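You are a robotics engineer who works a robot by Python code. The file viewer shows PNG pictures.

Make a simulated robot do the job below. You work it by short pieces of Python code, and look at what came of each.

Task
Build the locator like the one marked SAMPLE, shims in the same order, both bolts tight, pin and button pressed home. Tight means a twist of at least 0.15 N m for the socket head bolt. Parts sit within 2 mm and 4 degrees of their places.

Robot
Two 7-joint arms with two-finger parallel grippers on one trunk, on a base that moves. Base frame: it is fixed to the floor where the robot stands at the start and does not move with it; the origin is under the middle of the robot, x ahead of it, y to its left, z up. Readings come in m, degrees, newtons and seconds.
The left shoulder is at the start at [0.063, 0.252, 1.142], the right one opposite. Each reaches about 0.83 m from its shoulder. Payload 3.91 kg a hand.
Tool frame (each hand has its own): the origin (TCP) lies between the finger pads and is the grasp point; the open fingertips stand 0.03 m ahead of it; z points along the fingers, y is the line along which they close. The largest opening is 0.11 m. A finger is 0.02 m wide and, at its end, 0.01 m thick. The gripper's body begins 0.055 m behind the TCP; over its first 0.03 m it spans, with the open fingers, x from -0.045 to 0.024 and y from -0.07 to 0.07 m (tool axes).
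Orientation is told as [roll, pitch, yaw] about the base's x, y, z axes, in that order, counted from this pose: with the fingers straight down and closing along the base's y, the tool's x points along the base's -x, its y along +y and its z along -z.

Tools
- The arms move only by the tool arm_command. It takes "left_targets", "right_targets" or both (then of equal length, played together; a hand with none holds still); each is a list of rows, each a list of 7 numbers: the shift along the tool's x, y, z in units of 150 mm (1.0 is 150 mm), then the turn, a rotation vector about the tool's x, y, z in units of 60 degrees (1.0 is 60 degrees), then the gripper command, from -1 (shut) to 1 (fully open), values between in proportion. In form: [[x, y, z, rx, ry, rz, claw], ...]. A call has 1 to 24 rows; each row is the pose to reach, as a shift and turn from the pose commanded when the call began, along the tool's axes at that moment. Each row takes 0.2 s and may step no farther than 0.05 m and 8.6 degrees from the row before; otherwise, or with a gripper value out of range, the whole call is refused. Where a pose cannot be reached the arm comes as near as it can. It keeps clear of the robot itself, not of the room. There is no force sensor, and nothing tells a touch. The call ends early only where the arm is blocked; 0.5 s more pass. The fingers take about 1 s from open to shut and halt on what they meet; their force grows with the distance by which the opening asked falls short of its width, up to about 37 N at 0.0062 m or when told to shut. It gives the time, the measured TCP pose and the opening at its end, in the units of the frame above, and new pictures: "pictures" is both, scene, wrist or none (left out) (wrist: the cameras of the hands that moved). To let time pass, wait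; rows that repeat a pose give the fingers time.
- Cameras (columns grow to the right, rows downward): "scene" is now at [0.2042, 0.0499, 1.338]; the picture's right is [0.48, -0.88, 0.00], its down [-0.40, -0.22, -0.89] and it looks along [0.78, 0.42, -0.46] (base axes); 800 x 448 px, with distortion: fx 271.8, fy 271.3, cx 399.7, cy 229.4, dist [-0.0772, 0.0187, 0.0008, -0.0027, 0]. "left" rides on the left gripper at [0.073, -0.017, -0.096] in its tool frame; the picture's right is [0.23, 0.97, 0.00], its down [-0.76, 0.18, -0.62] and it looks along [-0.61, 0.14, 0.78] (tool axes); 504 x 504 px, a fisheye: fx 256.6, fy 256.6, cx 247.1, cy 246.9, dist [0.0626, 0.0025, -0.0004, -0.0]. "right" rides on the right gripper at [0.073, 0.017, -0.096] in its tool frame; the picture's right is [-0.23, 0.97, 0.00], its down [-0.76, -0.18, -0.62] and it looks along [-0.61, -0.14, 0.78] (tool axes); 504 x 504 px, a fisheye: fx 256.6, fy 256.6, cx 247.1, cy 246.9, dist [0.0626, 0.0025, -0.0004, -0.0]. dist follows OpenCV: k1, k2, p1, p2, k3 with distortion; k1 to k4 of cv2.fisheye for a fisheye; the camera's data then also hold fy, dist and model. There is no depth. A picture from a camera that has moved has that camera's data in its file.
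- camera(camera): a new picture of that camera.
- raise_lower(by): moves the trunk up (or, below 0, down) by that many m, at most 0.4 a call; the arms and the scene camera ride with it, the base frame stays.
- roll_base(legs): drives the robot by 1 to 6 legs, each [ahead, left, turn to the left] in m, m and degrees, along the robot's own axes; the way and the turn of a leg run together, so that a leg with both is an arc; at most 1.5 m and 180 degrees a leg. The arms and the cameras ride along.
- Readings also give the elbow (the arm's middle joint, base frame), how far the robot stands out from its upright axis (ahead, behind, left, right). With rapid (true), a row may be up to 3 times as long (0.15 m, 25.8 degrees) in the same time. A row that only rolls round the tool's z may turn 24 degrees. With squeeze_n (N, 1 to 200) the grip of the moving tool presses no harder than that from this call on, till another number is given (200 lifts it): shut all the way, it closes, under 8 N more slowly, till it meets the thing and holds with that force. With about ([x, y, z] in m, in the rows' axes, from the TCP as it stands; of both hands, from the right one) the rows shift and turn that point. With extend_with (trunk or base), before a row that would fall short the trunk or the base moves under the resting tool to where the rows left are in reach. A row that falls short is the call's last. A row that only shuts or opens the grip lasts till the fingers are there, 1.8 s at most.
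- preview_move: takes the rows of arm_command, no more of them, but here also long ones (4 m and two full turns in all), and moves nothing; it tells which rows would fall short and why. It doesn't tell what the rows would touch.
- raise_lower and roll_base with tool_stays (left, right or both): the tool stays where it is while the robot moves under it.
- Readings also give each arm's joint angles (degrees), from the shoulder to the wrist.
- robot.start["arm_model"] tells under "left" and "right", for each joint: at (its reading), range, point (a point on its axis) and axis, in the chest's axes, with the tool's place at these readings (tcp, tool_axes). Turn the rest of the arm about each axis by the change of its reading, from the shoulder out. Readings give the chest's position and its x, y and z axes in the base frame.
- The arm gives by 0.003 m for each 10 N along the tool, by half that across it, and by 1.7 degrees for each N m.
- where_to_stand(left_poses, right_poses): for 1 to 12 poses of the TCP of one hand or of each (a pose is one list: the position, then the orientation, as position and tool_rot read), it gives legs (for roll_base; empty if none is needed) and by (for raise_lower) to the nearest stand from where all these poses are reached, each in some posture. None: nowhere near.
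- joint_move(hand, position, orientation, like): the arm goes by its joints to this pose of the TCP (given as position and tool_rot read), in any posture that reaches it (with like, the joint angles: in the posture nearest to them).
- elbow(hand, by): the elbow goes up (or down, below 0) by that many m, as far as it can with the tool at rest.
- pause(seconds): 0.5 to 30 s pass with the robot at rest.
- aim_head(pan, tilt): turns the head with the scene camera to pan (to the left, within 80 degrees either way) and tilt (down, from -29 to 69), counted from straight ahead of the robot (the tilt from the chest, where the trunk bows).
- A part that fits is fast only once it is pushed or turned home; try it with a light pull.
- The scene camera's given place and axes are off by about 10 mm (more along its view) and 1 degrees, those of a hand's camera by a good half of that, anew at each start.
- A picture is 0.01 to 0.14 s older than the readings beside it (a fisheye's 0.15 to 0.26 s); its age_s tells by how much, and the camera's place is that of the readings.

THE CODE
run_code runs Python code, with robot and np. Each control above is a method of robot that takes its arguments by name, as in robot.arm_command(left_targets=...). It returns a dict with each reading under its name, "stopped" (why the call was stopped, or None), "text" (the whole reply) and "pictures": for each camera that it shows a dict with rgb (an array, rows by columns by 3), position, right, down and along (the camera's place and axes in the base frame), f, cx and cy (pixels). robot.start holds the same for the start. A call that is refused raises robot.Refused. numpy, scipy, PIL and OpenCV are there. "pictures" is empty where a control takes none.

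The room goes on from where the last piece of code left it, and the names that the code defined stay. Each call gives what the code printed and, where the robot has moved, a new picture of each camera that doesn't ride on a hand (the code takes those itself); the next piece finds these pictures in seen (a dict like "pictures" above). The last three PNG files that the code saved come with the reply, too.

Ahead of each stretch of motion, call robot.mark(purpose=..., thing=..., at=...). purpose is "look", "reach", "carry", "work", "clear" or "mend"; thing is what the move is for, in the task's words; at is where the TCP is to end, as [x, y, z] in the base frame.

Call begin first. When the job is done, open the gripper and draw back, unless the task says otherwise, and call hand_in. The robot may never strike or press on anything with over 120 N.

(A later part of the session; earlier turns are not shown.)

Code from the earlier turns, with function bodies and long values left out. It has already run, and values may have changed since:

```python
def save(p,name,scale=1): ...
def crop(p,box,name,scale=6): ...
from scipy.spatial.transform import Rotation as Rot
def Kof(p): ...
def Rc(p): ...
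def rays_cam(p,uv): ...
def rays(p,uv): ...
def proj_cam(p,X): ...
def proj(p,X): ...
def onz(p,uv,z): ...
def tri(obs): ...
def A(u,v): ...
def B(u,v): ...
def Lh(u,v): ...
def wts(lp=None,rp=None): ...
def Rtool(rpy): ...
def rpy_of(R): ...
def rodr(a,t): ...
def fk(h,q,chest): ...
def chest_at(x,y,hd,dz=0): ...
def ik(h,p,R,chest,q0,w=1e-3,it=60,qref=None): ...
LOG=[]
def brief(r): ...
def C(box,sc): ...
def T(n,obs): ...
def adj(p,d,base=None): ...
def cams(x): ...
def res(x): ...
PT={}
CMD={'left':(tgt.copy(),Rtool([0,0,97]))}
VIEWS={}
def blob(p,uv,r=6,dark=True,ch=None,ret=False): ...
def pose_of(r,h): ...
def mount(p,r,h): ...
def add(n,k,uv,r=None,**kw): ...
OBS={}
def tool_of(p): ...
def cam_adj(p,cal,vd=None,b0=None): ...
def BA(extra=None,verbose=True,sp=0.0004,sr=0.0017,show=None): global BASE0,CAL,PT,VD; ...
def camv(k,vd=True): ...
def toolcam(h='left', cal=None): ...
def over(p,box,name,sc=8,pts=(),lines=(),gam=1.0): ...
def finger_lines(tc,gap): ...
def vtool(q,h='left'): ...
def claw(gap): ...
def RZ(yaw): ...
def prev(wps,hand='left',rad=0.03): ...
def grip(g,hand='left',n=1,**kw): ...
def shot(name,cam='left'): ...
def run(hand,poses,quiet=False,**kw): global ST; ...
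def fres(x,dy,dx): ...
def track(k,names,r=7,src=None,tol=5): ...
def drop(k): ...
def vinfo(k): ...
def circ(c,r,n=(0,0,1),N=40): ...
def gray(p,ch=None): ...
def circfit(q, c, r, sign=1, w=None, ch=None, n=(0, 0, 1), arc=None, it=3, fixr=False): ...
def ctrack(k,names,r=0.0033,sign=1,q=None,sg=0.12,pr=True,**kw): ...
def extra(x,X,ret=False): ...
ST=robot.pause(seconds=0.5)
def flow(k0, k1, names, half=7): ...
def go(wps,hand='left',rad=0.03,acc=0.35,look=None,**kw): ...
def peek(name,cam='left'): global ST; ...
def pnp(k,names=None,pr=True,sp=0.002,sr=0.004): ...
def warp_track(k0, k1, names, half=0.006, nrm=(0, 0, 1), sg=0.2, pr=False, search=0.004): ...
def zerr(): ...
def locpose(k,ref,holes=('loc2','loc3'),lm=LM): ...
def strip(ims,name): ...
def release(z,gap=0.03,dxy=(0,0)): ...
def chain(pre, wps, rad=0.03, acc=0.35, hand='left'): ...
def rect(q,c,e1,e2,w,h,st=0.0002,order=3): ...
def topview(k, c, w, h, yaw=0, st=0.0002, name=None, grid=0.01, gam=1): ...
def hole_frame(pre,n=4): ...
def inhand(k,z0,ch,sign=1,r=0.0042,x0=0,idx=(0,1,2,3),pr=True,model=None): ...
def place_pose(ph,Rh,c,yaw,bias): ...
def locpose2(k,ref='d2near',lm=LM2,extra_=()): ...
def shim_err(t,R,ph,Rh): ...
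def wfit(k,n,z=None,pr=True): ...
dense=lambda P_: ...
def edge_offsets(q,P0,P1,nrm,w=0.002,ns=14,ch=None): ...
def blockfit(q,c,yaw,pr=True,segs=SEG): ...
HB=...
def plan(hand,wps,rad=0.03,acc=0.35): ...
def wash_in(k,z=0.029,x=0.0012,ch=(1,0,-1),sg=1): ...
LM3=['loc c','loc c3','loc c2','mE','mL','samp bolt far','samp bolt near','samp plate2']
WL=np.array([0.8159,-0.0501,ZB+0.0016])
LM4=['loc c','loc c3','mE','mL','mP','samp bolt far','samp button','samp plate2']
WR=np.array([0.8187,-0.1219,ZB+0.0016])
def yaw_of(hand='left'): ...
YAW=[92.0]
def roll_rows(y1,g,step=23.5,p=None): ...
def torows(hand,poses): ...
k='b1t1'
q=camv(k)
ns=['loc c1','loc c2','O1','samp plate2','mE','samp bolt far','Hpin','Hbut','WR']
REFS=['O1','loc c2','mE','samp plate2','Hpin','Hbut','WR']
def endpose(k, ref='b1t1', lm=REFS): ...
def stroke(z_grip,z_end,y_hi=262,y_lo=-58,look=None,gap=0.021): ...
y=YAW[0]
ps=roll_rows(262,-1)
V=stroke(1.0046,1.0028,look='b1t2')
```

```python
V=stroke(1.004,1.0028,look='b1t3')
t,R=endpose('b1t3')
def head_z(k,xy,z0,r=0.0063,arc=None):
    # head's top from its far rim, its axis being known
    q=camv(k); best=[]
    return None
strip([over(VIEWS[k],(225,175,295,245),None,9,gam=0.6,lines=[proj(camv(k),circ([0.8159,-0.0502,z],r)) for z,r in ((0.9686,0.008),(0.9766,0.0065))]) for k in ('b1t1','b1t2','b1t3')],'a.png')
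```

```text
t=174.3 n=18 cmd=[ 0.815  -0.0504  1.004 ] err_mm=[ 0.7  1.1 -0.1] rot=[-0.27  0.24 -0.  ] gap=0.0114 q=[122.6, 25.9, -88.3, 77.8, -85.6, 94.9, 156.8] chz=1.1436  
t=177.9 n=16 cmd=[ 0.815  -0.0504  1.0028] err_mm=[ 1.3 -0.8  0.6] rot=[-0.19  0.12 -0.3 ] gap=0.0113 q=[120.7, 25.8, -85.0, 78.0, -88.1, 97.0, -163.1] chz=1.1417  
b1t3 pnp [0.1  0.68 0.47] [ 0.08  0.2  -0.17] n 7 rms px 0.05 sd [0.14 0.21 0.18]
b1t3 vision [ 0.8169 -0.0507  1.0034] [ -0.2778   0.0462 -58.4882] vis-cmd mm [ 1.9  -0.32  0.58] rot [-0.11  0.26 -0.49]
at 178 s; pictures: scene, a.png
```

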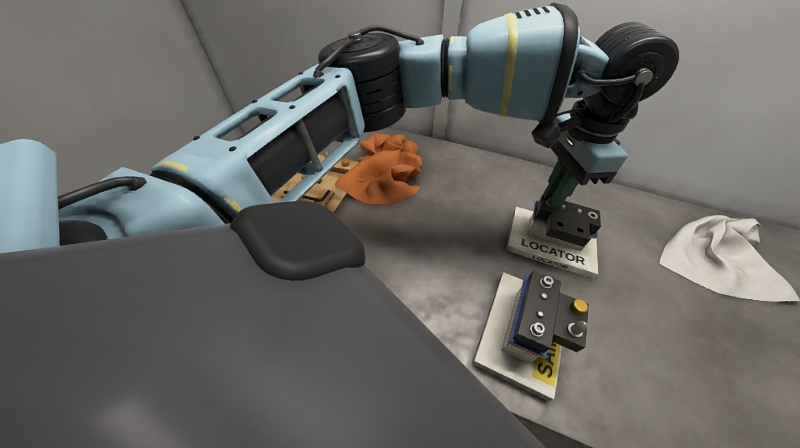

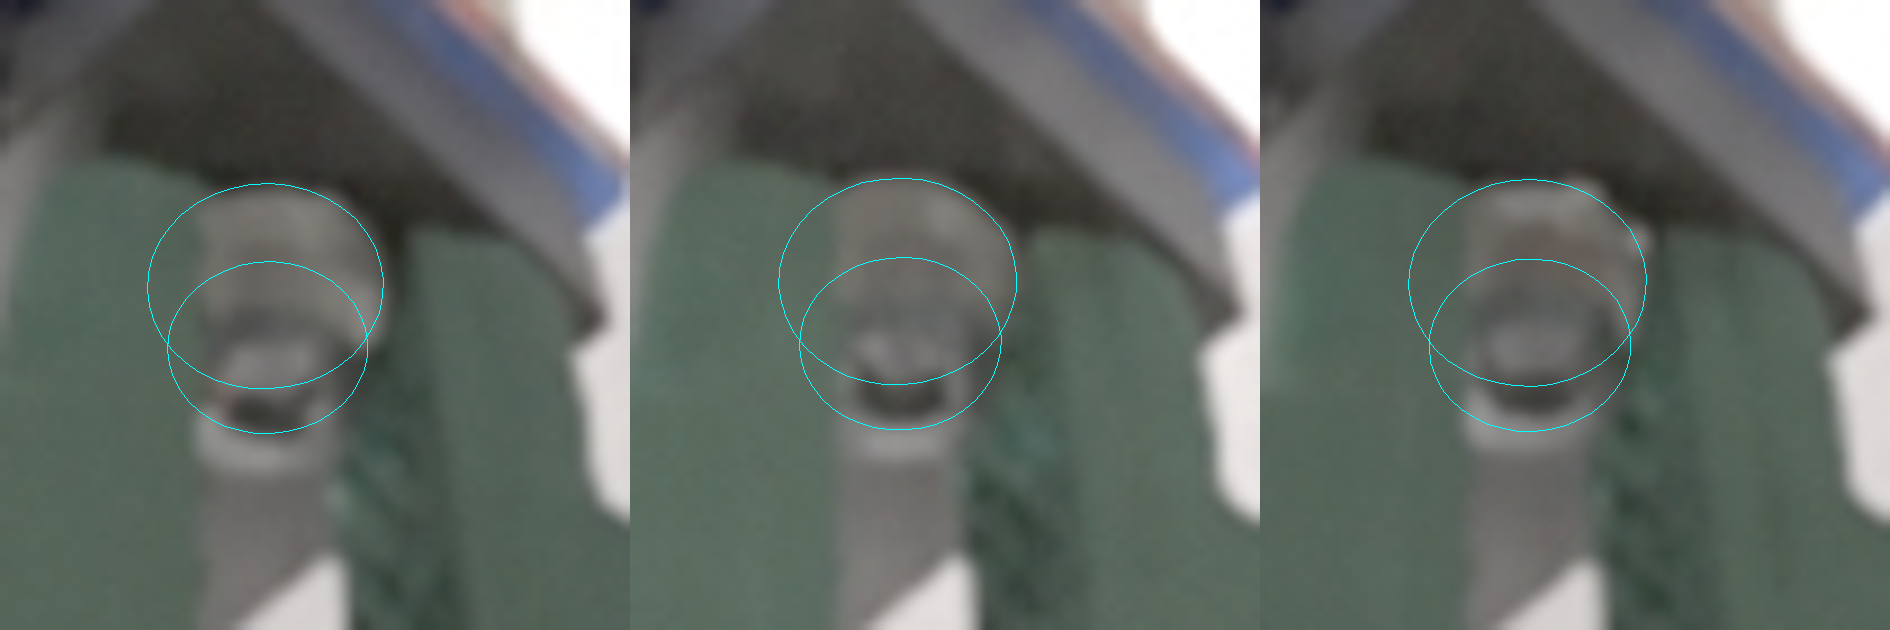

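```python
V=stroke(1.0035,1.0023,look='b1t4')
t,R=endpose('b1t4')
def headstrip(ks,xy,name='a.png'):
    strip([over(VIEWS[k],(230,180,290,240),None,10,gam=0.6,lines=[proj(camv(k),circ([*xy,z],r)) for z,r in ((0.9686,0.008),(0.9766,0.0065))]) for k in ks],name)
headstrip(('b1t2','b1t3','b1t4'),(0.8159,-0.0502))
```

```text
t=182.9 n=18 cmd=[ 0.815  -0.0504  1.0035] err_mm=[ 1.1 -1.   0.3] rot=[ 0.09 -0.11  0.4 ] gap=0.0119 q=[124.0, 25.8, -89.8, 77.9, -84.7, 94.4, 157.2] chz=1.1402  
t=186.5 n=16 cmd=[ 0.815  -0.0504  1.0023] err_mm=[ 1.3 -0.9  0.6] rot=[-0.08 -0.05 -0.1 ] gap=0.0119 q=[120.4, 25.8, -83.9, 78.2, -88.9, 97.8, -162.9] chz=1.1407  
b1t4 pnp [ 1.86 -0.04  0.  ] [ 0.09  0.36 -0.21] n 7 rms px 0.16 sd [0.15 0.23 0.22]
b1t4 vision [ 0.817  -0.0511  1.0025] [ -0.195    0.1894 -58.5077] vis-cmd mm [ 2.05 -0.67  0.22] rot [ 0.06  0.27 -0.51]
at 187 s; pictures: scene, a.png
```

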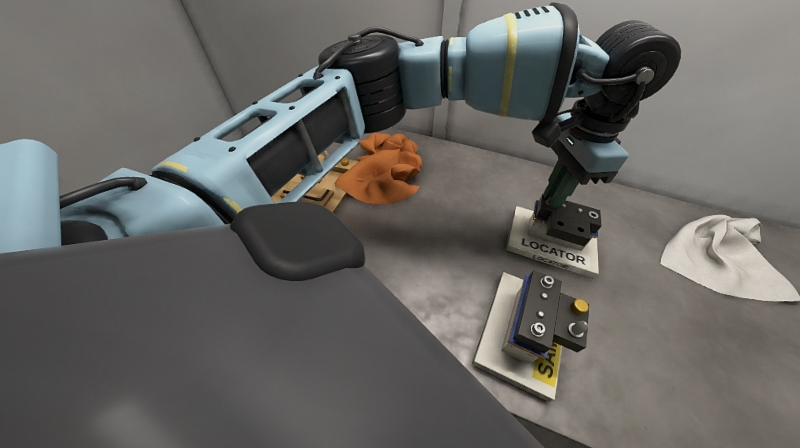

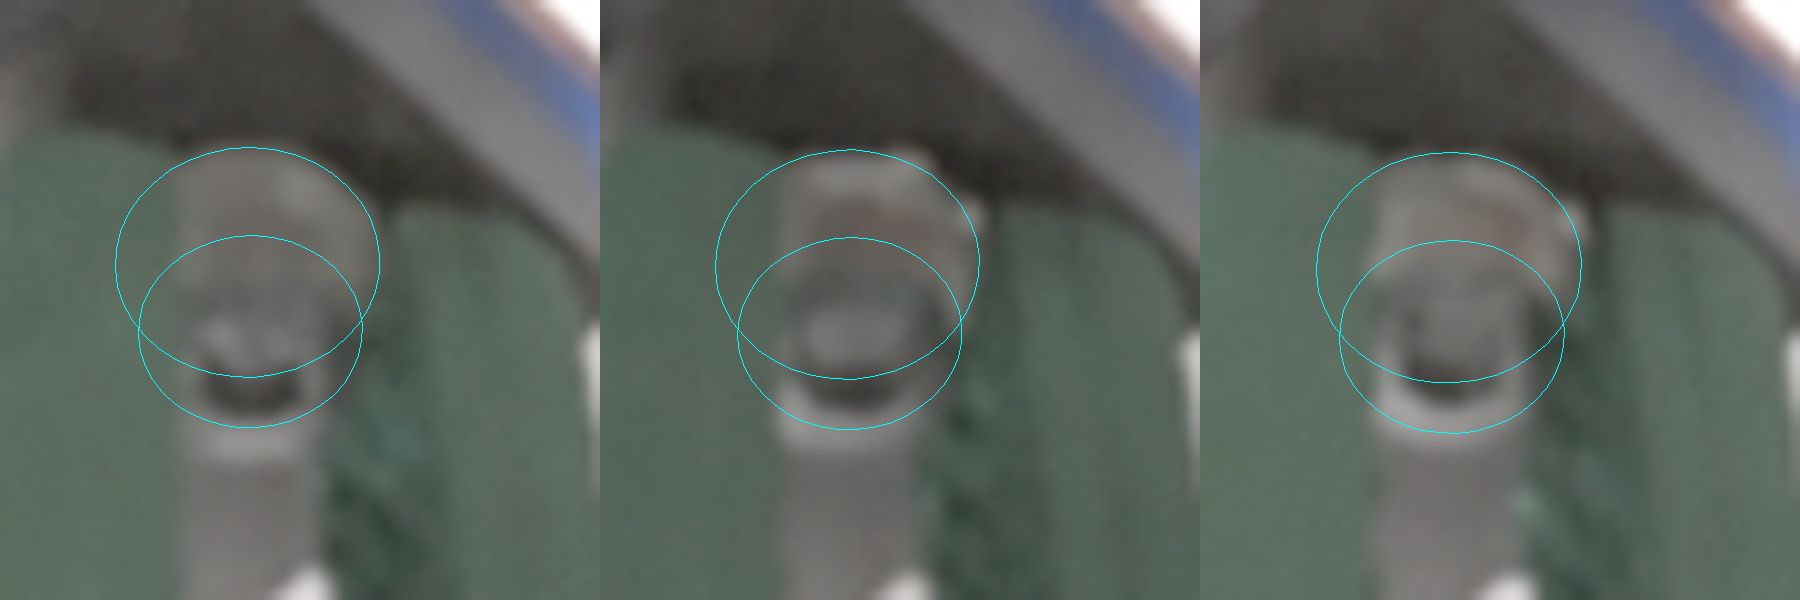

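```python
V=stroke(1.0035,1.0023,look='b1t5')
t,R=endpose('b1t5')
headstrip(('b1t3','b1t4','b1t5'),(0.8159,-0.0502))
```

```text
t=191.4 n=18 cmd=[ 0.815  -0.0504  1.0035] err_mm=[ 1.  -0.8 -0.2] rot=[ 0.07 -0.21  0.2 ] gap=0.0106 q=[122.7, 25.8, -89.2, 78.1, -85.8, 94.4, 157.2] chz=1.1455  
t=195.1 n=16 cmd=[ 0.815  -0.0504  1.0023] err_mm=[ 0.1 -0.7 -0.7] rot=[-0.03 -0.14  0.3 ] gap=0.0105 q=[121.1, 25.8, -85.2, 78.2, -88.1, 97.0, -162.5] chz=1.1392  
b1t5 pnp [ 1.32 -0.57  0.36] [ 0.09  0.32 -0.22] n 7 rms px 0.1 sd [0.14 0.22 0.2 ]
b1t5 vision [ 0.8168 -0.0508  1.0021] [ -0.1277   0.1464 -58.2031] vis-cmd mm [ 1.86 -0.42 -0.19] rot [ 0.06  0.19 -0.2 ]
at 196 s; pictures: scene, a.png
```

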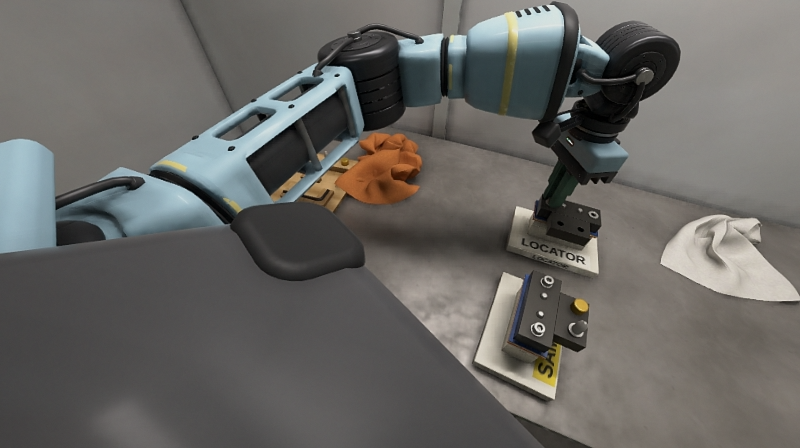

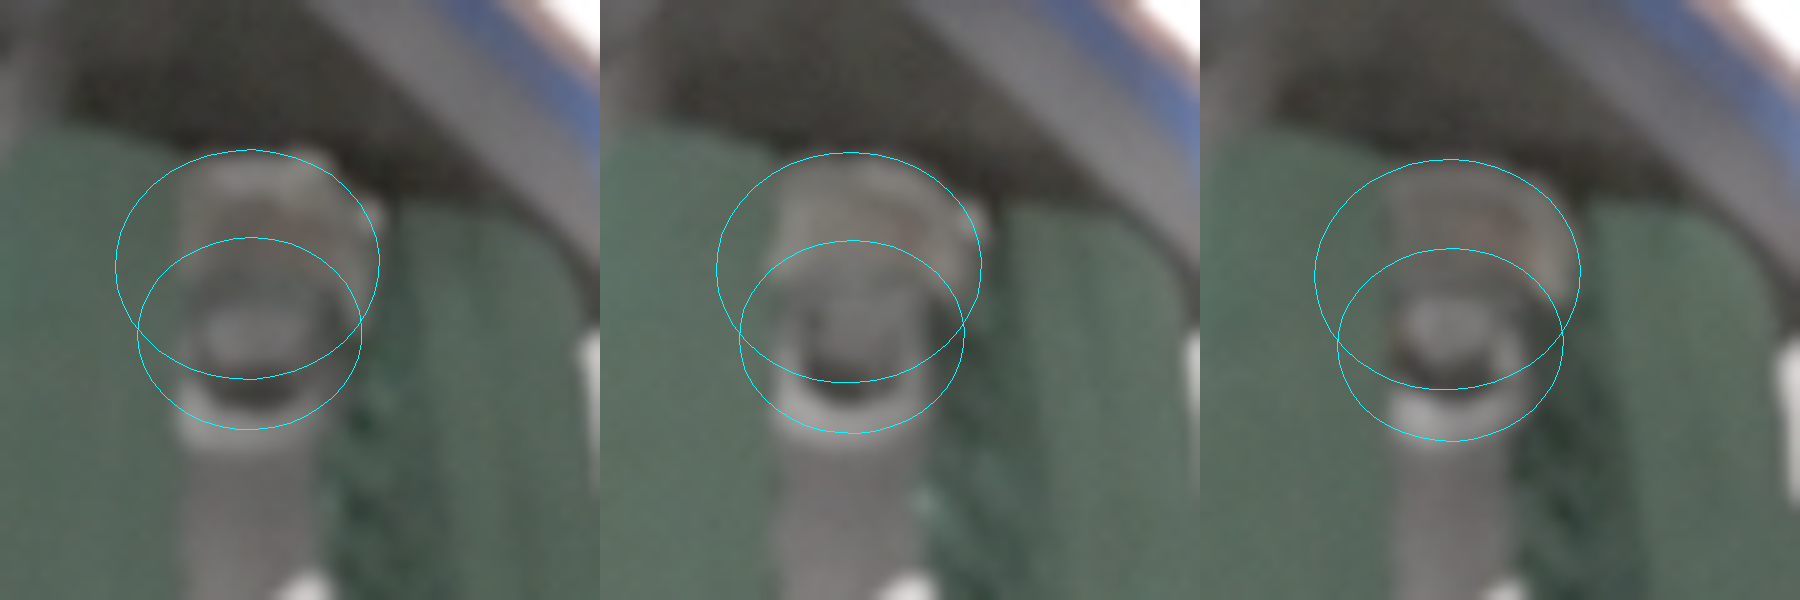

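```python
grip(claw(0.021))
V=peek('b1t5o')
t,R=endpose('b1t5o',ref='b1t5')
headstrip(('b1t5','b1t5o'),(0.8159,-0.0502))
```

```text
t=196.3 n=1 cmd=[ 0.815  -0.0504  1.0023] err_mm=[ 0.1 -0.7 -0.7] rot=[-0.12 -0.19  0.1 ] gap=0.0218 q=[121.1, 25.8, -85.2, 78.2, -88.1, 97.0, -162.6] chz=1.1392  
b1t5o pnp [ 1.27 -0.38  0.47] [ 0.03  0.3  -0.18] n 7 rms px 0.11 sd [0.14 0.21 0.18]
b1t5o vision [ 0.8168 -0.0506  1.0022] [ -0.1337   0.0766 -58.1648] vis-cmd mm [ 1.83 -0.23 -0.06] rot [-0.01  0.15 -0.16]
at 197 s; pictures: scene, a.png
```

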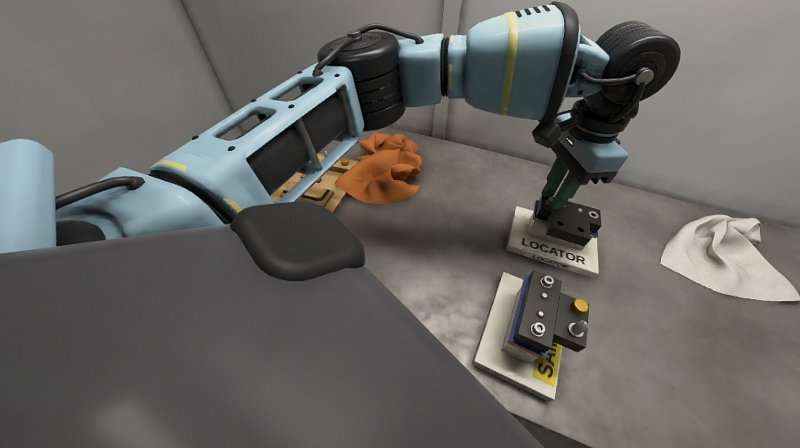

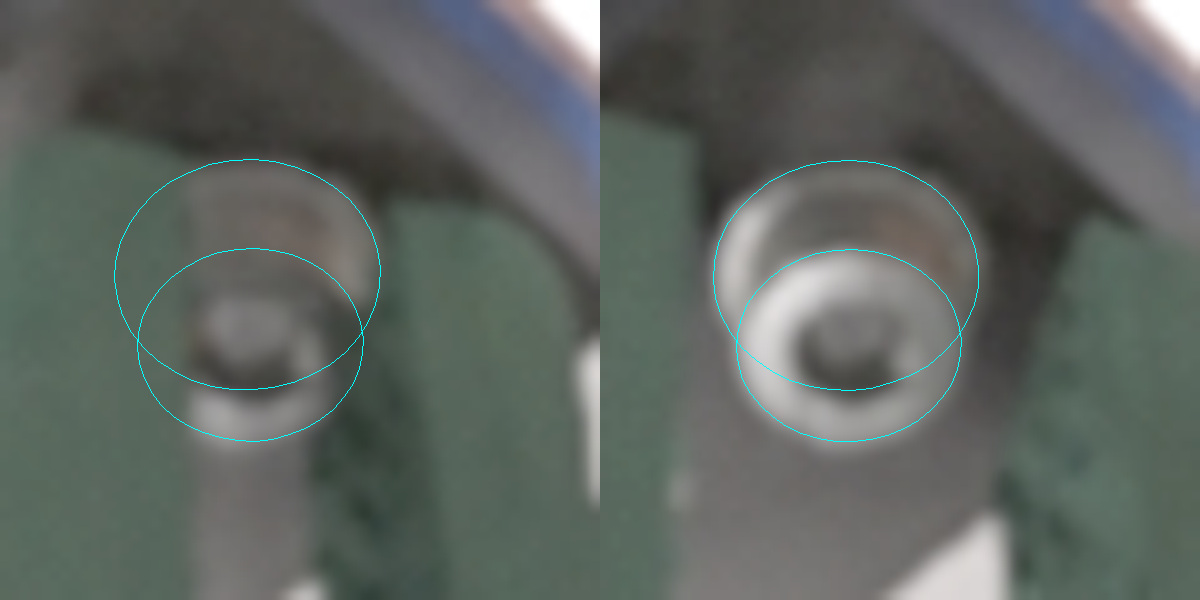

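```python
p=CMD['left'][0].copy(); g=claw(0.021); ph_=p.copy(); ph_[2]=1.0045; pl=p+[0.0004,0,0]; pl[2]=1.0008
ps=[(ph_,CMD['left'][1],g)]+roll_rows(130,g,p=ph_)
ps+=[(ph_+(pl-ph_)*s,RZ(y),g) for s,y in ((0.5,126),(1,123),(1,121),(1,120))]; YAW[0]=120
run('left',ps)
V=peek('b1f0'); t,R=locpose2('b1f0',ref='b1in',lm=LM3)
save(V,'b.png',1.6)
headstrip(('b1f0',),(0.8159,-0.0502))
```

```text
t=199.9 n=14 cmd=[ 0.8154 -0.0504  1.0008] err_mm=[ 0.9 -0.5  0.6] rot=[-0.05  0.09  0.2 ] gap=0.0218 q=[121.6, 25.8, -86.2, 78.0, -87.4, 96.3, 15.2] chz=1.1391  
miss samp bolt far 0.31
miss samp bolt near 0.42
miss samp plate2 0.65
b1f0 pnp [-0.37 -0.62 -0.03] [ 0.16 -0.01  0.1 ] n 5 rms px 0.07 sd [0.21 0.43 0.26]
b1f0 vision [ 0.8157 -0.0512  1.0002] [  0.0201  -0.1872 119.9311] vis-cmd mm [ 0.33 -0.78 -0.63] rot [ 0.15  0.11 -0.07]
at 200 s; pictures: scene, b.png, a.png
```

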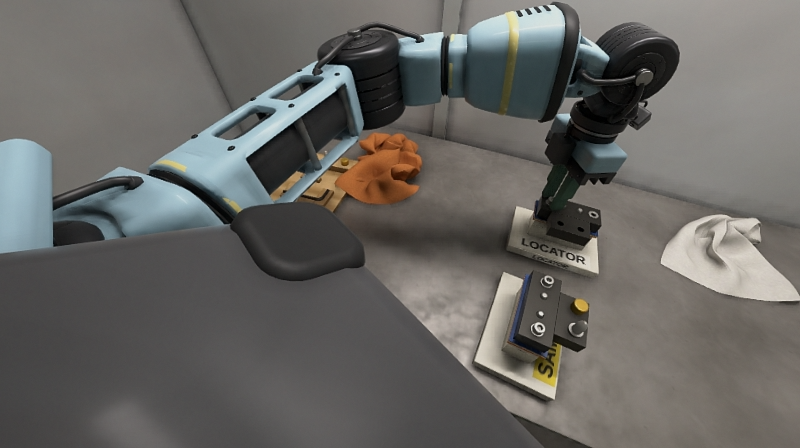

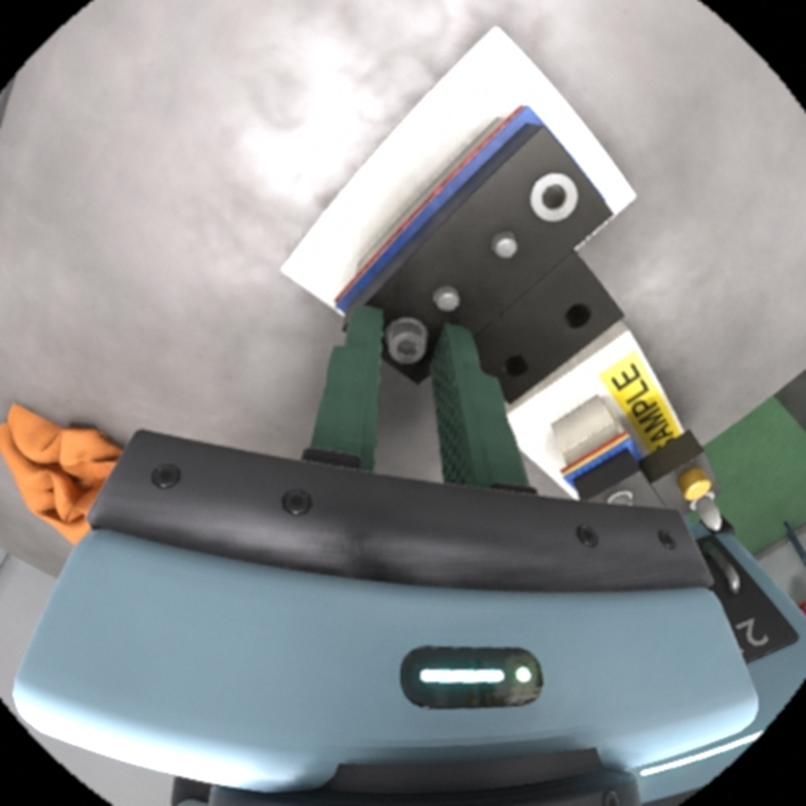

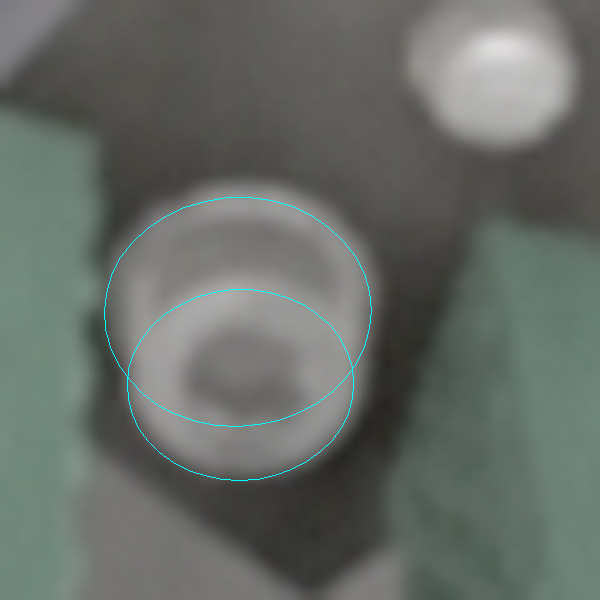

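```python
p=CMD['left'][0].copy()
ps=[(p,RZ(120),-1)]+[(p,RZ(y),-1) for y in (116,111,106,101,97,94.5,93,92)]; YAW[0]=92
run('left',ps)
V=peek('b1f1'); brief(ST); t,R=locpose2('b1f1',ref='b1f0',lm=['loc c','loc c3','loc c2','mE','mL'])
grip(claw(0.021))
V=peek('b1f2'); brief(ST); t,R=locpose2('b1f2',ref='b1f0',lm=['loc c','loc c3','loc c2','mE','mL'])
strip([topview(k,[0.8159,-0.0506,0.9766],0.022,0.022,0,0.00004,grid=0,gam=0.8) for k in ('b1t5o','b1f0','b1f2')],'a.png')
```

```text
t=202.7 n=9 cmd=[ 0.8154 -0.0504  1.0008] err_mm=[ 0.7 -0.8  0.6] rot=[-0.11  0.2   0.3 ] gap=0.0115 q=[120.7, 25.7, -86.2, 77.7, -87.6, 96.0, -12.6] chz=1.1437  
time 203.2 | stopped None | left_position [0.8161, -0.0512, 1.0014] | left_tool_rot [0.2, 0.2, 92.2] | left_finger_gap 0.0115 | left_joint angles [120.7, 25.7, -86.2, 77.7, -87.6, 96.0, -12.9] | right_position [0.3736, -0.4072, 1.2154] | right_tool_rot [0.1, -0.1, -22.6] | robot x, y, heading [0.2235, 0.0406, -22.7] | chest position [0.2599, 0.023, 1.1437] | 
b1f1 pnp [ 0.4  -0.41  0.48] [ 0.02 -0.    0.03] n 5 rms px 0.05 sd [0.23 0.35 0.23]
b1f1 vision [ 0.8156 -0.051   1.0001] [ 0.2476  0.0469 92.1301] vis-cmd mm [ 0.25 -0.63 -0.72] rot [-0.06  0.25  0.13]
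t=203.8 n=1 cmd=[ 0.8154 -0.0504  1.0008] err_mm=[ 1.1 -0.6  0.7] rot=[-0.21  0.19  0.2 ] gap=0.021 q=[120.7, 25.7, -86.2, 77.7, -87.7, 96.0, -12.9] chz=1.1437  
time 204.3 | stopped None | left_position [0.8165, -0.051, 1.0015] | left_tool_rot [0.2, 0.1, 92.2] | left_finger_gap 0.021 | left_joint angles [120.7, 25.7, -86.2, 77.7, -87.7, 96.0, -13.0] | right_position [0.3736, -0.4072, 1.2154] | right_tool_rot [0.1, -0.1, -22.6] | robot x, y, heading [0.2235, 0.0406, -22.7] | chest position [0.26, 0.023, 1.1437] | 
b1f2 pnp [ 0.41 -0.57  0.47] [ 0.1   0.01 -0.05] n 5 rms px 0.05 sd [0.23 0.36 0.23]
b1f2 vision [ 0.8161 -0.051   1.0001] [ 0.2498 -0.0381 92.026 ] vis-cmd mm [ 0.71 -0.57 -0.73] rot [0.03 0.25 0.03]
at 204 s; pictures: scene, a.png
```

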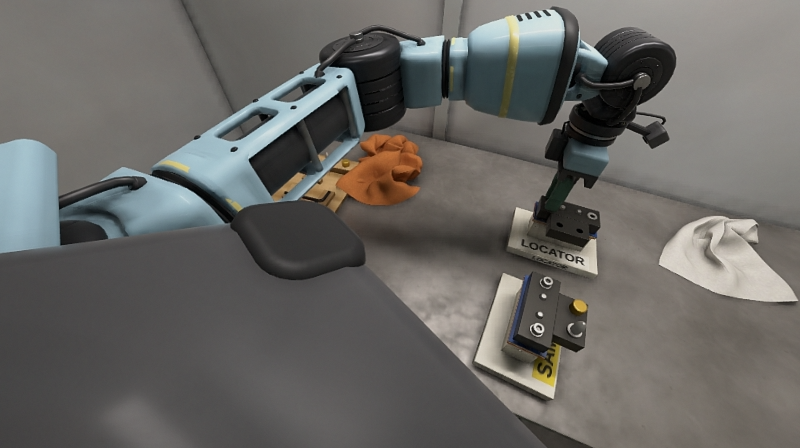

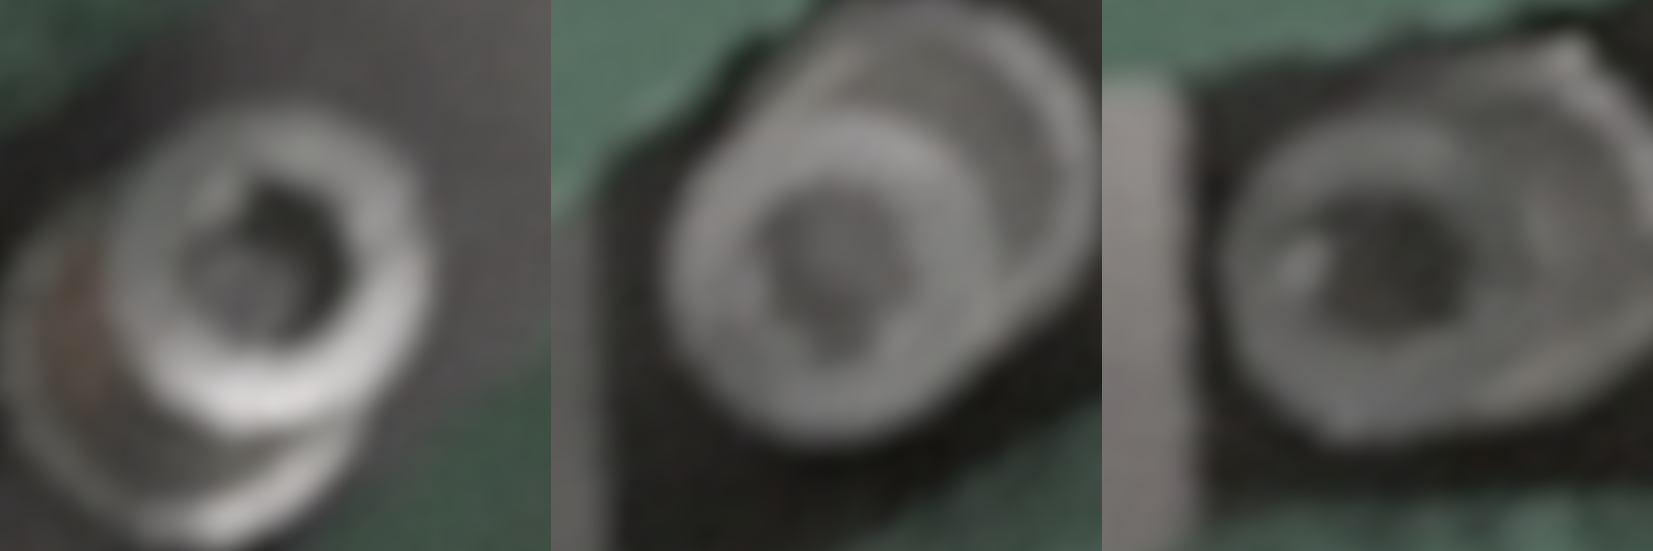

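```python
import re
for h,c_,txt in LOG[-16:]:
    g_=lambda k:re.search(k+r': (.*)',txt).group(1)
    print(g_('time'),round(rpy_of(c_[1])[2],1),g_('left_tool_rot'),g_('left_joint angles'),g_('left_finger_gap'))
for k in ('b1in','b1t1','b1t2','b1t3','b1t4','b1t5','b1t5o','b1f0','b1f1','b1f2'):
    r=VIEWS[k]['read']; print(k,r['time'],r['left_tool_rot'],r['left_joint angles'],np.round(rpy_of(tool_of(VIEWS[k])[1]),2))
```

```text
156.1 92.0 [-0.2, 0.0, 91.9] [122.9, 25.2, -84.5, 76.9, -86.7, 99.1, -13.2] 0.0123
157.2 92.0 [-0.2, -0.1, 92.0] [121.2, 25.6, -85.1, 77.8, -87.9, 97.3, -12.9] 0.0123
158.2 92.0 [-0.1, -0.1, 91.9] [120.6, 25.7, -85.3, 77.9, -88.2, 96.9, -12.9] 0.0123
160.7 -58.0 [0.0, 0.1, -57.8] [119.9, 25.7, -83.9, 77.9, -88.9, 97.7, -162.7] 0.0123
165.7 -98.0 [0.2, 0.0, -97.8] [124.1, 25.9, -89.1, 78.2, -85.1, 94.9, 157.3] 0.0114
169.4 -58.0 [0.1, -0.2, -58.4] [120.8, 25.8, -84.3, 78.3, -88.6, 97.6, -163.0] 0.0115
174.3 -98.0 [-0.2, -0.3, -98.0] [122.6, 25.9, -88.3, 77.8, -85.6, 94.9, 156.8] 0.0114
177.9 -58.0 [-0.2, -0.1, -58.3] [120.7, 25.8, -85.0, 78.0, -88.1, 97.0, -163.1] 0.0113
182.9 -98.0 [0.1, 0.1, -97.6] [124.0, 25.8, -89.8, 77.9, -84.7, 94.4, 157.2] 0.0119
186.5 -58.0 [0.0, -0.1, -58.1] [120.4, 25.8, -83.9, 78.2, -88.9, 97.8, -162.9] 0.0119
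191.4 -98.0 [0.2, 0.1, -97.8] [122.7, 25.8, -89.2, 78.1, -85.8, 94.4, 157.2] 0.0106
195.1 -58.0 [0.1, -0.1, -57.7] [121.1, 25.8, -85.2, 78.2, -88.1, 97.0, -162.5] 0.0105
196.3 -58.0 [0.1, -0.2, -57.9] [121.1, 25.8, -85.2, 78.2, -88.1, 97.0, -162.6] 0.0218
199.9 120.0 [0.1, 0.0, 120.2] [121.6, 25.8, -86.2, 78.0, -87.4, 96.3, 15.2] 0.0218
202.7 92.0 [0.2, 0.1, 92.3] [120.7, 25.7, -86.2, 77.7, -87.6, 96.0, -12.6] 0.0115
203.8 92.0 [0.2, 0.2, 92.2] [120.7, 25.7, -86.2, 77.7, -87.7, 96.0, -12.9] 0.021
b1in 158.7 [-0.1, -0.1, 92.0] [120.6, 25.7, -85.3, 77.9, -88.2, 96.9, -12.9] [-0.   -0.03 91.84]
b1t1 161.2 [-0.1, 0.1, -57.9] [119.9, 25.7, -83.9, 77.9, -88.9, 97.7, -162.8] [ -0.09  -0.   -57.94]
b1t2 169.9 [0.1, -0.2, -58.4] [120.8, 25.8, -84.2, 78.3, -88.6, 97.6, -163.0] [  0.06  -0.15 -58.35]
b1t3 178.4 [-0.2, -0.1, -58.2] [120.7, 25.8, -85.0, 78.0, -88.2, 97.0, -163.1] [ -0.15  -0.12 -58.32]
b1t4 187.0 [0.0, -0.1, -58.2] [120.4, 25.8, -83.9, 78.2, -88.9, 97.8, -162.9] [  0.07  -0.08 -58.29]
b1t5 195.6 [0.1, -0.1, -57.9] [121.1, 25.8, -85.2, 78.2, -88.1, 97.0, -162.6] [  0.1   -0.1  -57.98]
b1t5o 196.8 [0.1, -0.2, -57.9] [121.1, 25.8, -85.2, 78.2, -88.1, 97.0, -162.6] [  0.11  -0.11 -57.99]
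b1f0 200.4 [0.1, 0.0, 120.2] [121.6, 25.8, -86.2, 78.0, -87.4, 96.3, 15.2] [  0.11  -0.05 119.83]
b1f1 203.2 [0.2, 0.2, 92.2] [120.7, 25.7, -86.2, 77.7, -87.6, 96.0, -12.9] [ 0.25  0.07 92.1 ]
b1f2 204.3 [0.2, 0.1, 92.2] [120.7, 25.7, -86.2, 77.7, -87.7, 96.0, -13.0] [ 0.24  0.06 92.08]
at 204 s; pictures: none, as the robot has not moved
```

```python
p=CMD['left'][0].copy()
robot.mark(purpose='clear',thing='first bolt',at=[p[0],p[1],1.03])
o=circfit(camv('b1hi'),[*PT['bolt2'][:2],0.9322],0.0063,-1,w=0.0015,ch=(-1,0,1.6)); print(o)
b2=np.array([0.7953,0.6112,0.9322]); PT['bolt2']=b2
tg=np.array([b2[0],b2[1],b2[2]-0.0068+0.0305])-[0.0011,-0.0007,-0.0009]
robot.mark(purpose='reach',thing='second bolt',at=list(tg))
w=[([p[0],p[1],1.045],None,claw(0.024),0.12),([tg[0],tg[1],1.025],RZ(97),None,0.23),(tg+[0,0,0.006],None,None,0.08)]
prev(w,rad=[0.02,0.03])
V=go(w,rad=[0.02,0.03],look='b2hi')
ctrack('b2hi',['green0','green1'],r=0.0043,ch=(-1,1,0),sg=0.15)
ctrack('b2hi',['dowel2 base'],r=0.0042,sg=0.12)
pnp('b2hi',sp=0.001,sr=0.002); t,R=vinfo('b2hi'); print('bolt in tool',R.T@(PT['bolt2']-t))
q=camv('b2hi'); save(V,'a.png',1.6)
over(V,(215,115,305,250),'b.png',9,lines=[proj(q,circ(PT['bolt2']-[0,0,z],0.0065)) for z in (0,0.008)]+[proj(q,circ(PT['bolt1']-[0,0,0.008],0.0043))],gam=0.7)
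```

```text
(array([0.7949, 0.6111, 0.9322]), np.float64(0.006374207115480226), np.float64(0.18773268565994933))
22 rows
every row is in reach
t=209.1 n=22 cmd=[0.7942 0.6119 0.9628] err_mm=[-0.2  0.   0.3] rot=[-0.1  -0.01 -0.2 ] gap=0.0237 q=[119.7, 97.7, -87.8, 71.3, -91.8, 94.3, -86.9] chz=1.1397  
b2hi green0 shift mm [-2.38  0.35  0.  ] dia 8.8 res 0.18
b2hi green1 shift mm [-2.27  0.55  0.  ] dia 8.22 res 0.12
b2hi dowel2 base shift mm [-0.77  0.66  0.  ] dia 8.77 res 0.04
b2hi pnp [ 0.66 -0.81 -1.22] [ 0.02 -0.06 -0.07] n 3 rms px 0.04 sd [0.13 0.14 0.41]
b2hi vision [0.7951 0.6116 0.9615] [ 0.0854  0.0638 96.7573] vis-cmd mm [ 0.87 -0.34 -1.27] rot [-0.07  0.08 -0.24]
bolt in tool [ 0.0004 -0.0002  0.0293]
at 210 s; pictures: scene, a.png, b.png
```

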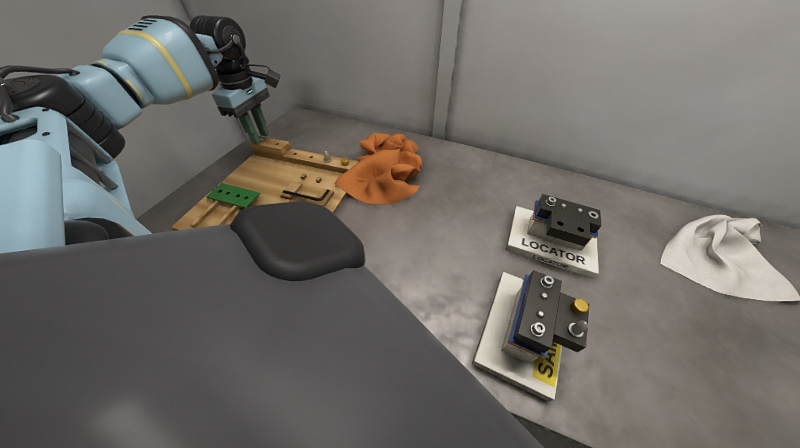

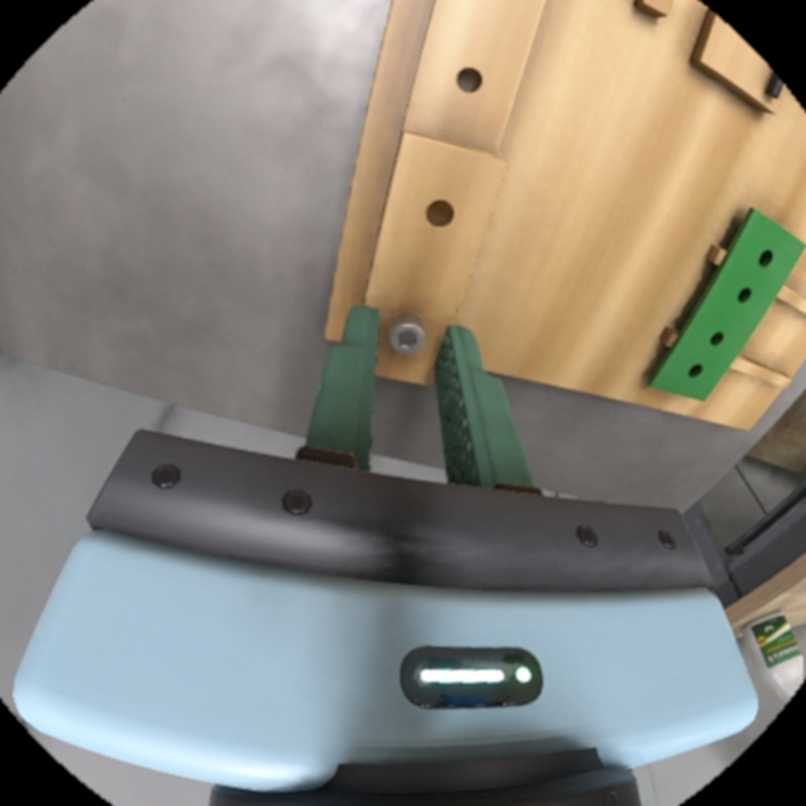

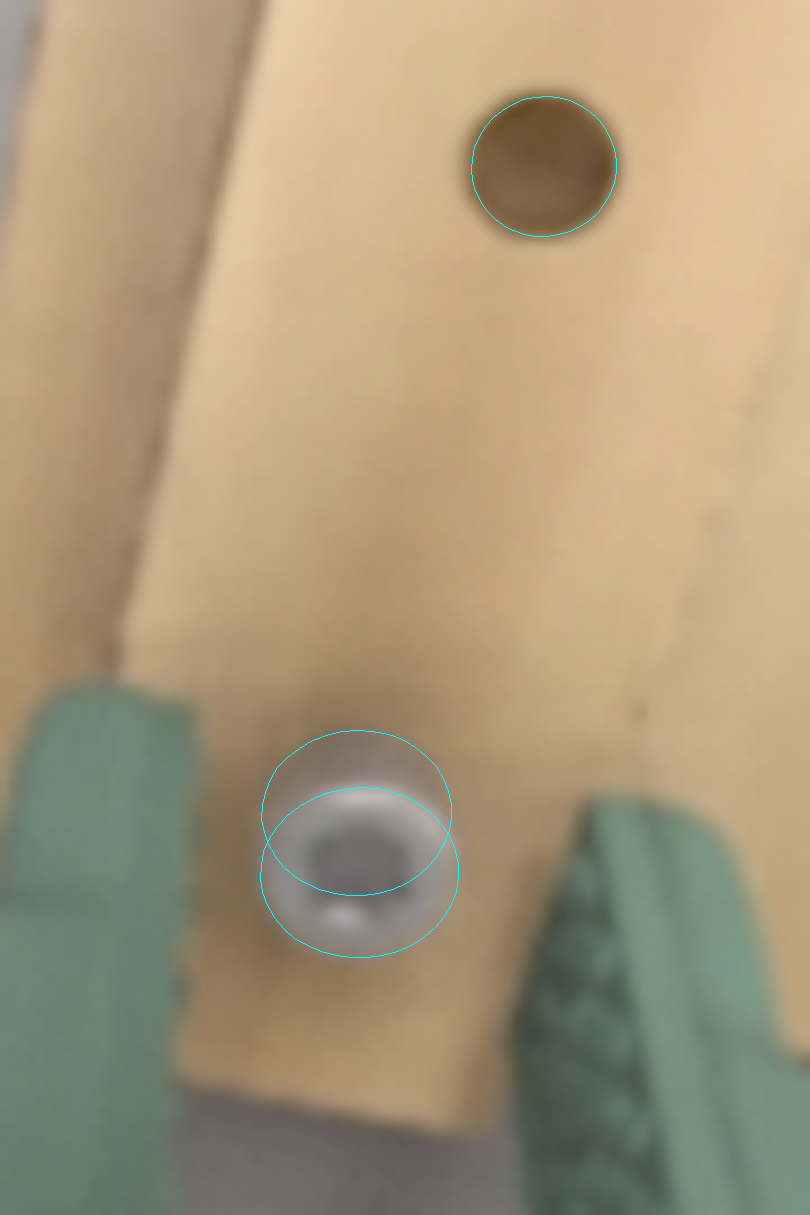

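```python
p=CMD['left'][0].copy()
go([(p+R@[0.0006,0,0]-[0,0,0.0059],None,None,0.03)])
grip(-1)
assert ST['left_finger_gap']>0.009
tg=np.array([WR[0],WR[1],WR[2]+0.007+0.0664])-np.array([0.0005,0,-0.001])
robot.mark(purpose='carry',thing='second bolt',at=[tg[0],tg[1],1.004])
p=CMD['left'][0].copy()
w=[(p+[0,0,0.042],None,None,0.07),(p+[0,0,0.105],None,None,0.13),([tg[0],tg[1],1.068],RZ(92),None,0.23),(tg,None,None,0.07)]
prev(w,rad=[0,0.04,0.015])
V=go(w,rad=[0,0.04,0.015],look='b2loc')
t,R=locpose2('b2loc',ref='d1loc2',lm=['loc c','loc c3','mE','mL','samp bolt far','samp bolt near','samp button','samp plate2'])
S9=shot('S9','scene')
warp_track('S4','S9',['samp bolt far','loc c','loc c1','loc c2','samp plate2'],half=0.012,search=0.006); pnp('S9')
bT=np.array([0,-0.0003,0.0234]); ax=np.array([0,0.007,1])
tc=toolcam(); q=camv('b2loc')
over(V,(225,140,295,245),'a.png',11,lines=[proj(tc,circ(bT,0.0065))]+[proj(tc,circ(bT+ax*l,0.004)) for l in (0.043,)]+[proj(q,circ(WR,0.0042))],gam=0.7)
q=camv('S9'); over(S9,(575,188,625,233),'b.png',22,pts=proj(q,[t+R@(bT+ax*l) for l in (0.028,0.038,0.043)]+[WR]),gam=0.7)
```

```text
t=210.3 n=2 cmd=[0.7943 0.6113 0.9569] err_mm=[-0.4  0.5  0.4] rot=[-0.1  -0.01 -0.2 ] gap=0.0237 q=[119.1, 97.7, -88.4, 71.3, -91.3, 93.2, -86.9] chz=1.1397  
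t=210.9 n=1 cmd=[0.7943 0.6113 0.9569] err_mm=[-0.4  0.5  0.4] rot=[-0.1  -0.01 -0.2 ] gap=0.0123 q=[119.1, 97.7, -88.4, 71.3, -91.3, 93.2, -86.9] chz=1.1397  
24 rows
every row is in reach
t=216.1 n=24 cmd=[ 0.8182 -0.1219  1.043 ] err_mm=[-1.   0.3 -1. ] rot=[-0.2  -0.11  0.2 ] gap=0.0123 q=[123.7, 11.4, -83.6, 59.5, -88.1, 99.9, -16.5] chz=1.1442  
b2loc pnp [-0.3  -0.72  0.39] [-0.09 -0.05  0.08] n 8 rms px 0.09 sd [0.36 0.31 0.4 ]
b2loc vision [ 0.8179 -0.1217  1.042 ] [ 0.0344  0.2351 92.1462] vis-cmd mm [-0.35  0.17 -0.97] rot [-0.24  0.03  0.15]
S9 pnp [ 0.06  0.57 -0.72] [-0.04  0.02 -0.03] n 5 rms px 0.19 sd [0.81 0.87 1.17]
at 217 s; pictures: scene, a.png, b.png
```

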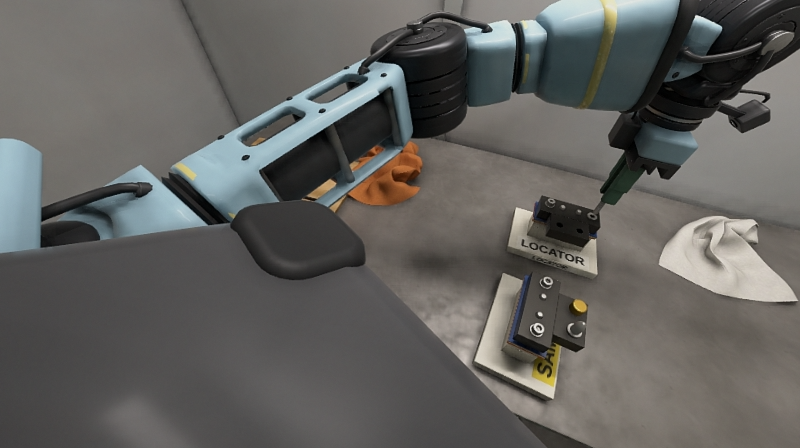

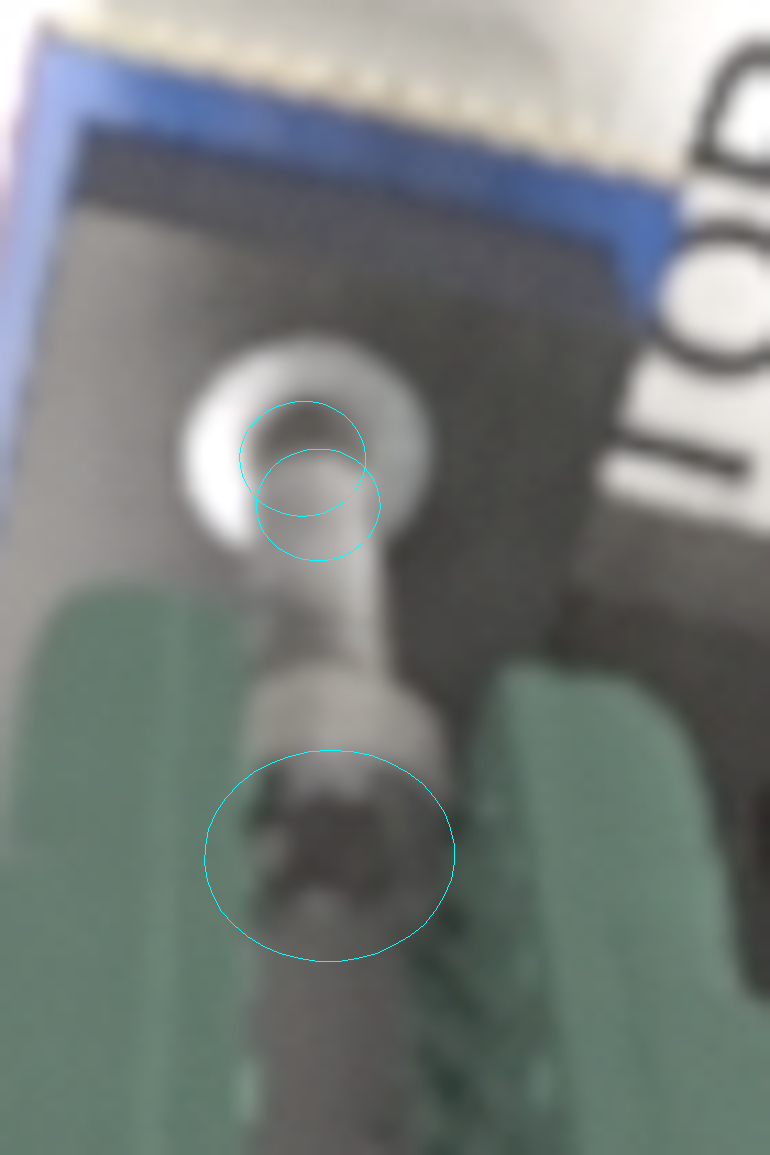

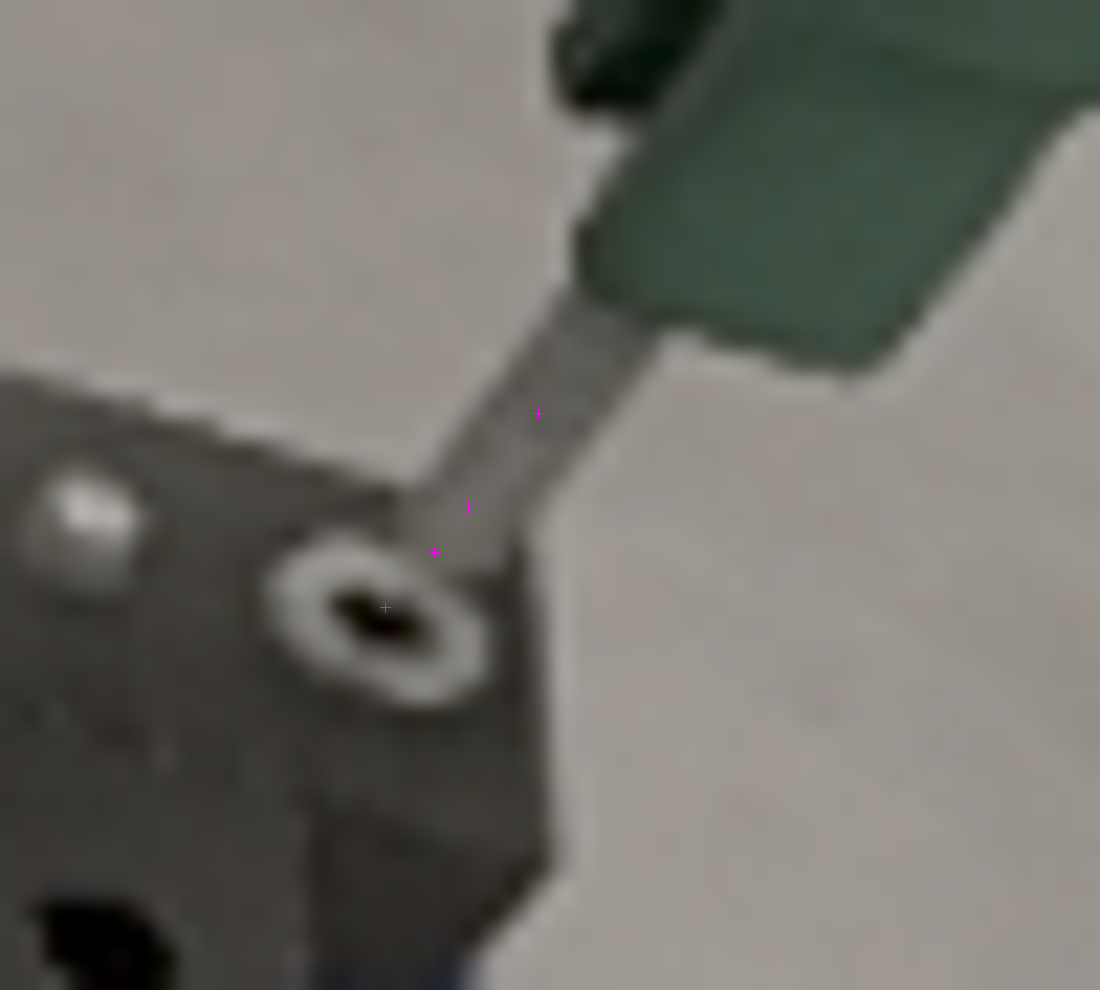

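```python
tipT=np.array([0.0004,0.0,0.0664]); e=WR+[-0.0002,0,0]-(t+R@tipT); print(e)
p=CMD['left'][0]+[e[0],e[1],0]
go([(p-[0,0,0.004],None,None,0.02),(p-[0,0,0.013],None,None,0.015)],rad=0)
print(zerr())
if zerr()<0.0018:
    go([([p[0],p[1],1.012],None,None,0.03),([p[0],p[1],1.003],None,None,0.012)],rad=0)
V=peek('b2in'); t,R=locpose2('b2in',ref='d2near',lm=LM4); print('tip',t+R@tipT-PT['loc3'])
over(V,(215,150,305,245),'a.png',9,lines=[proj(tc,circ(bT,0.0065))]+[proj(camv('b2in'),circ(WR,0.008))],gam=0.7)
```

```text
[ 0.0007  0.0005 -0.007 ]
t=217.9 n=5 cmd=[ 0.8189 -0.1214  1.03  ] err_mm=[-0.3 -1.   0.5] rot=[-0.3  -0.01  0.2 ] gap=0.0123 q=[122.6, 11.7, -84.0, 60.1, -88.6, 98.8, -16.3] chz=1.1442  
0.0004999999999999449
t=219.6 n=7 cmd=[ 0.8189 -0.1214  1.003 ] err_mm=[-1.3 -0.4  2.7] rot=[-0.11  0.2   0.1 ] gap=0.0122 q=[120.4, 12.2, -84.7, 61.1, -89.6, 96.9, -16.0] chz=1.1452  
b2in pnp [-1.04  0.38  0.61] [-0.03  0.03 -0.14] n 8 rms px 0.11 sd [0.26 0.22 0.36]
b2in vision [ 0.8178 -0.1216  1.0053] [ 0.2098  0.0825 92.0759] vis-cmd mm [-1.1  -0.24  2.3 ] rot [-0.09  0.21  0.08]
tip [-0.0005  0.     -0.0003]
at 220 s; pictures: scene, a.png
```

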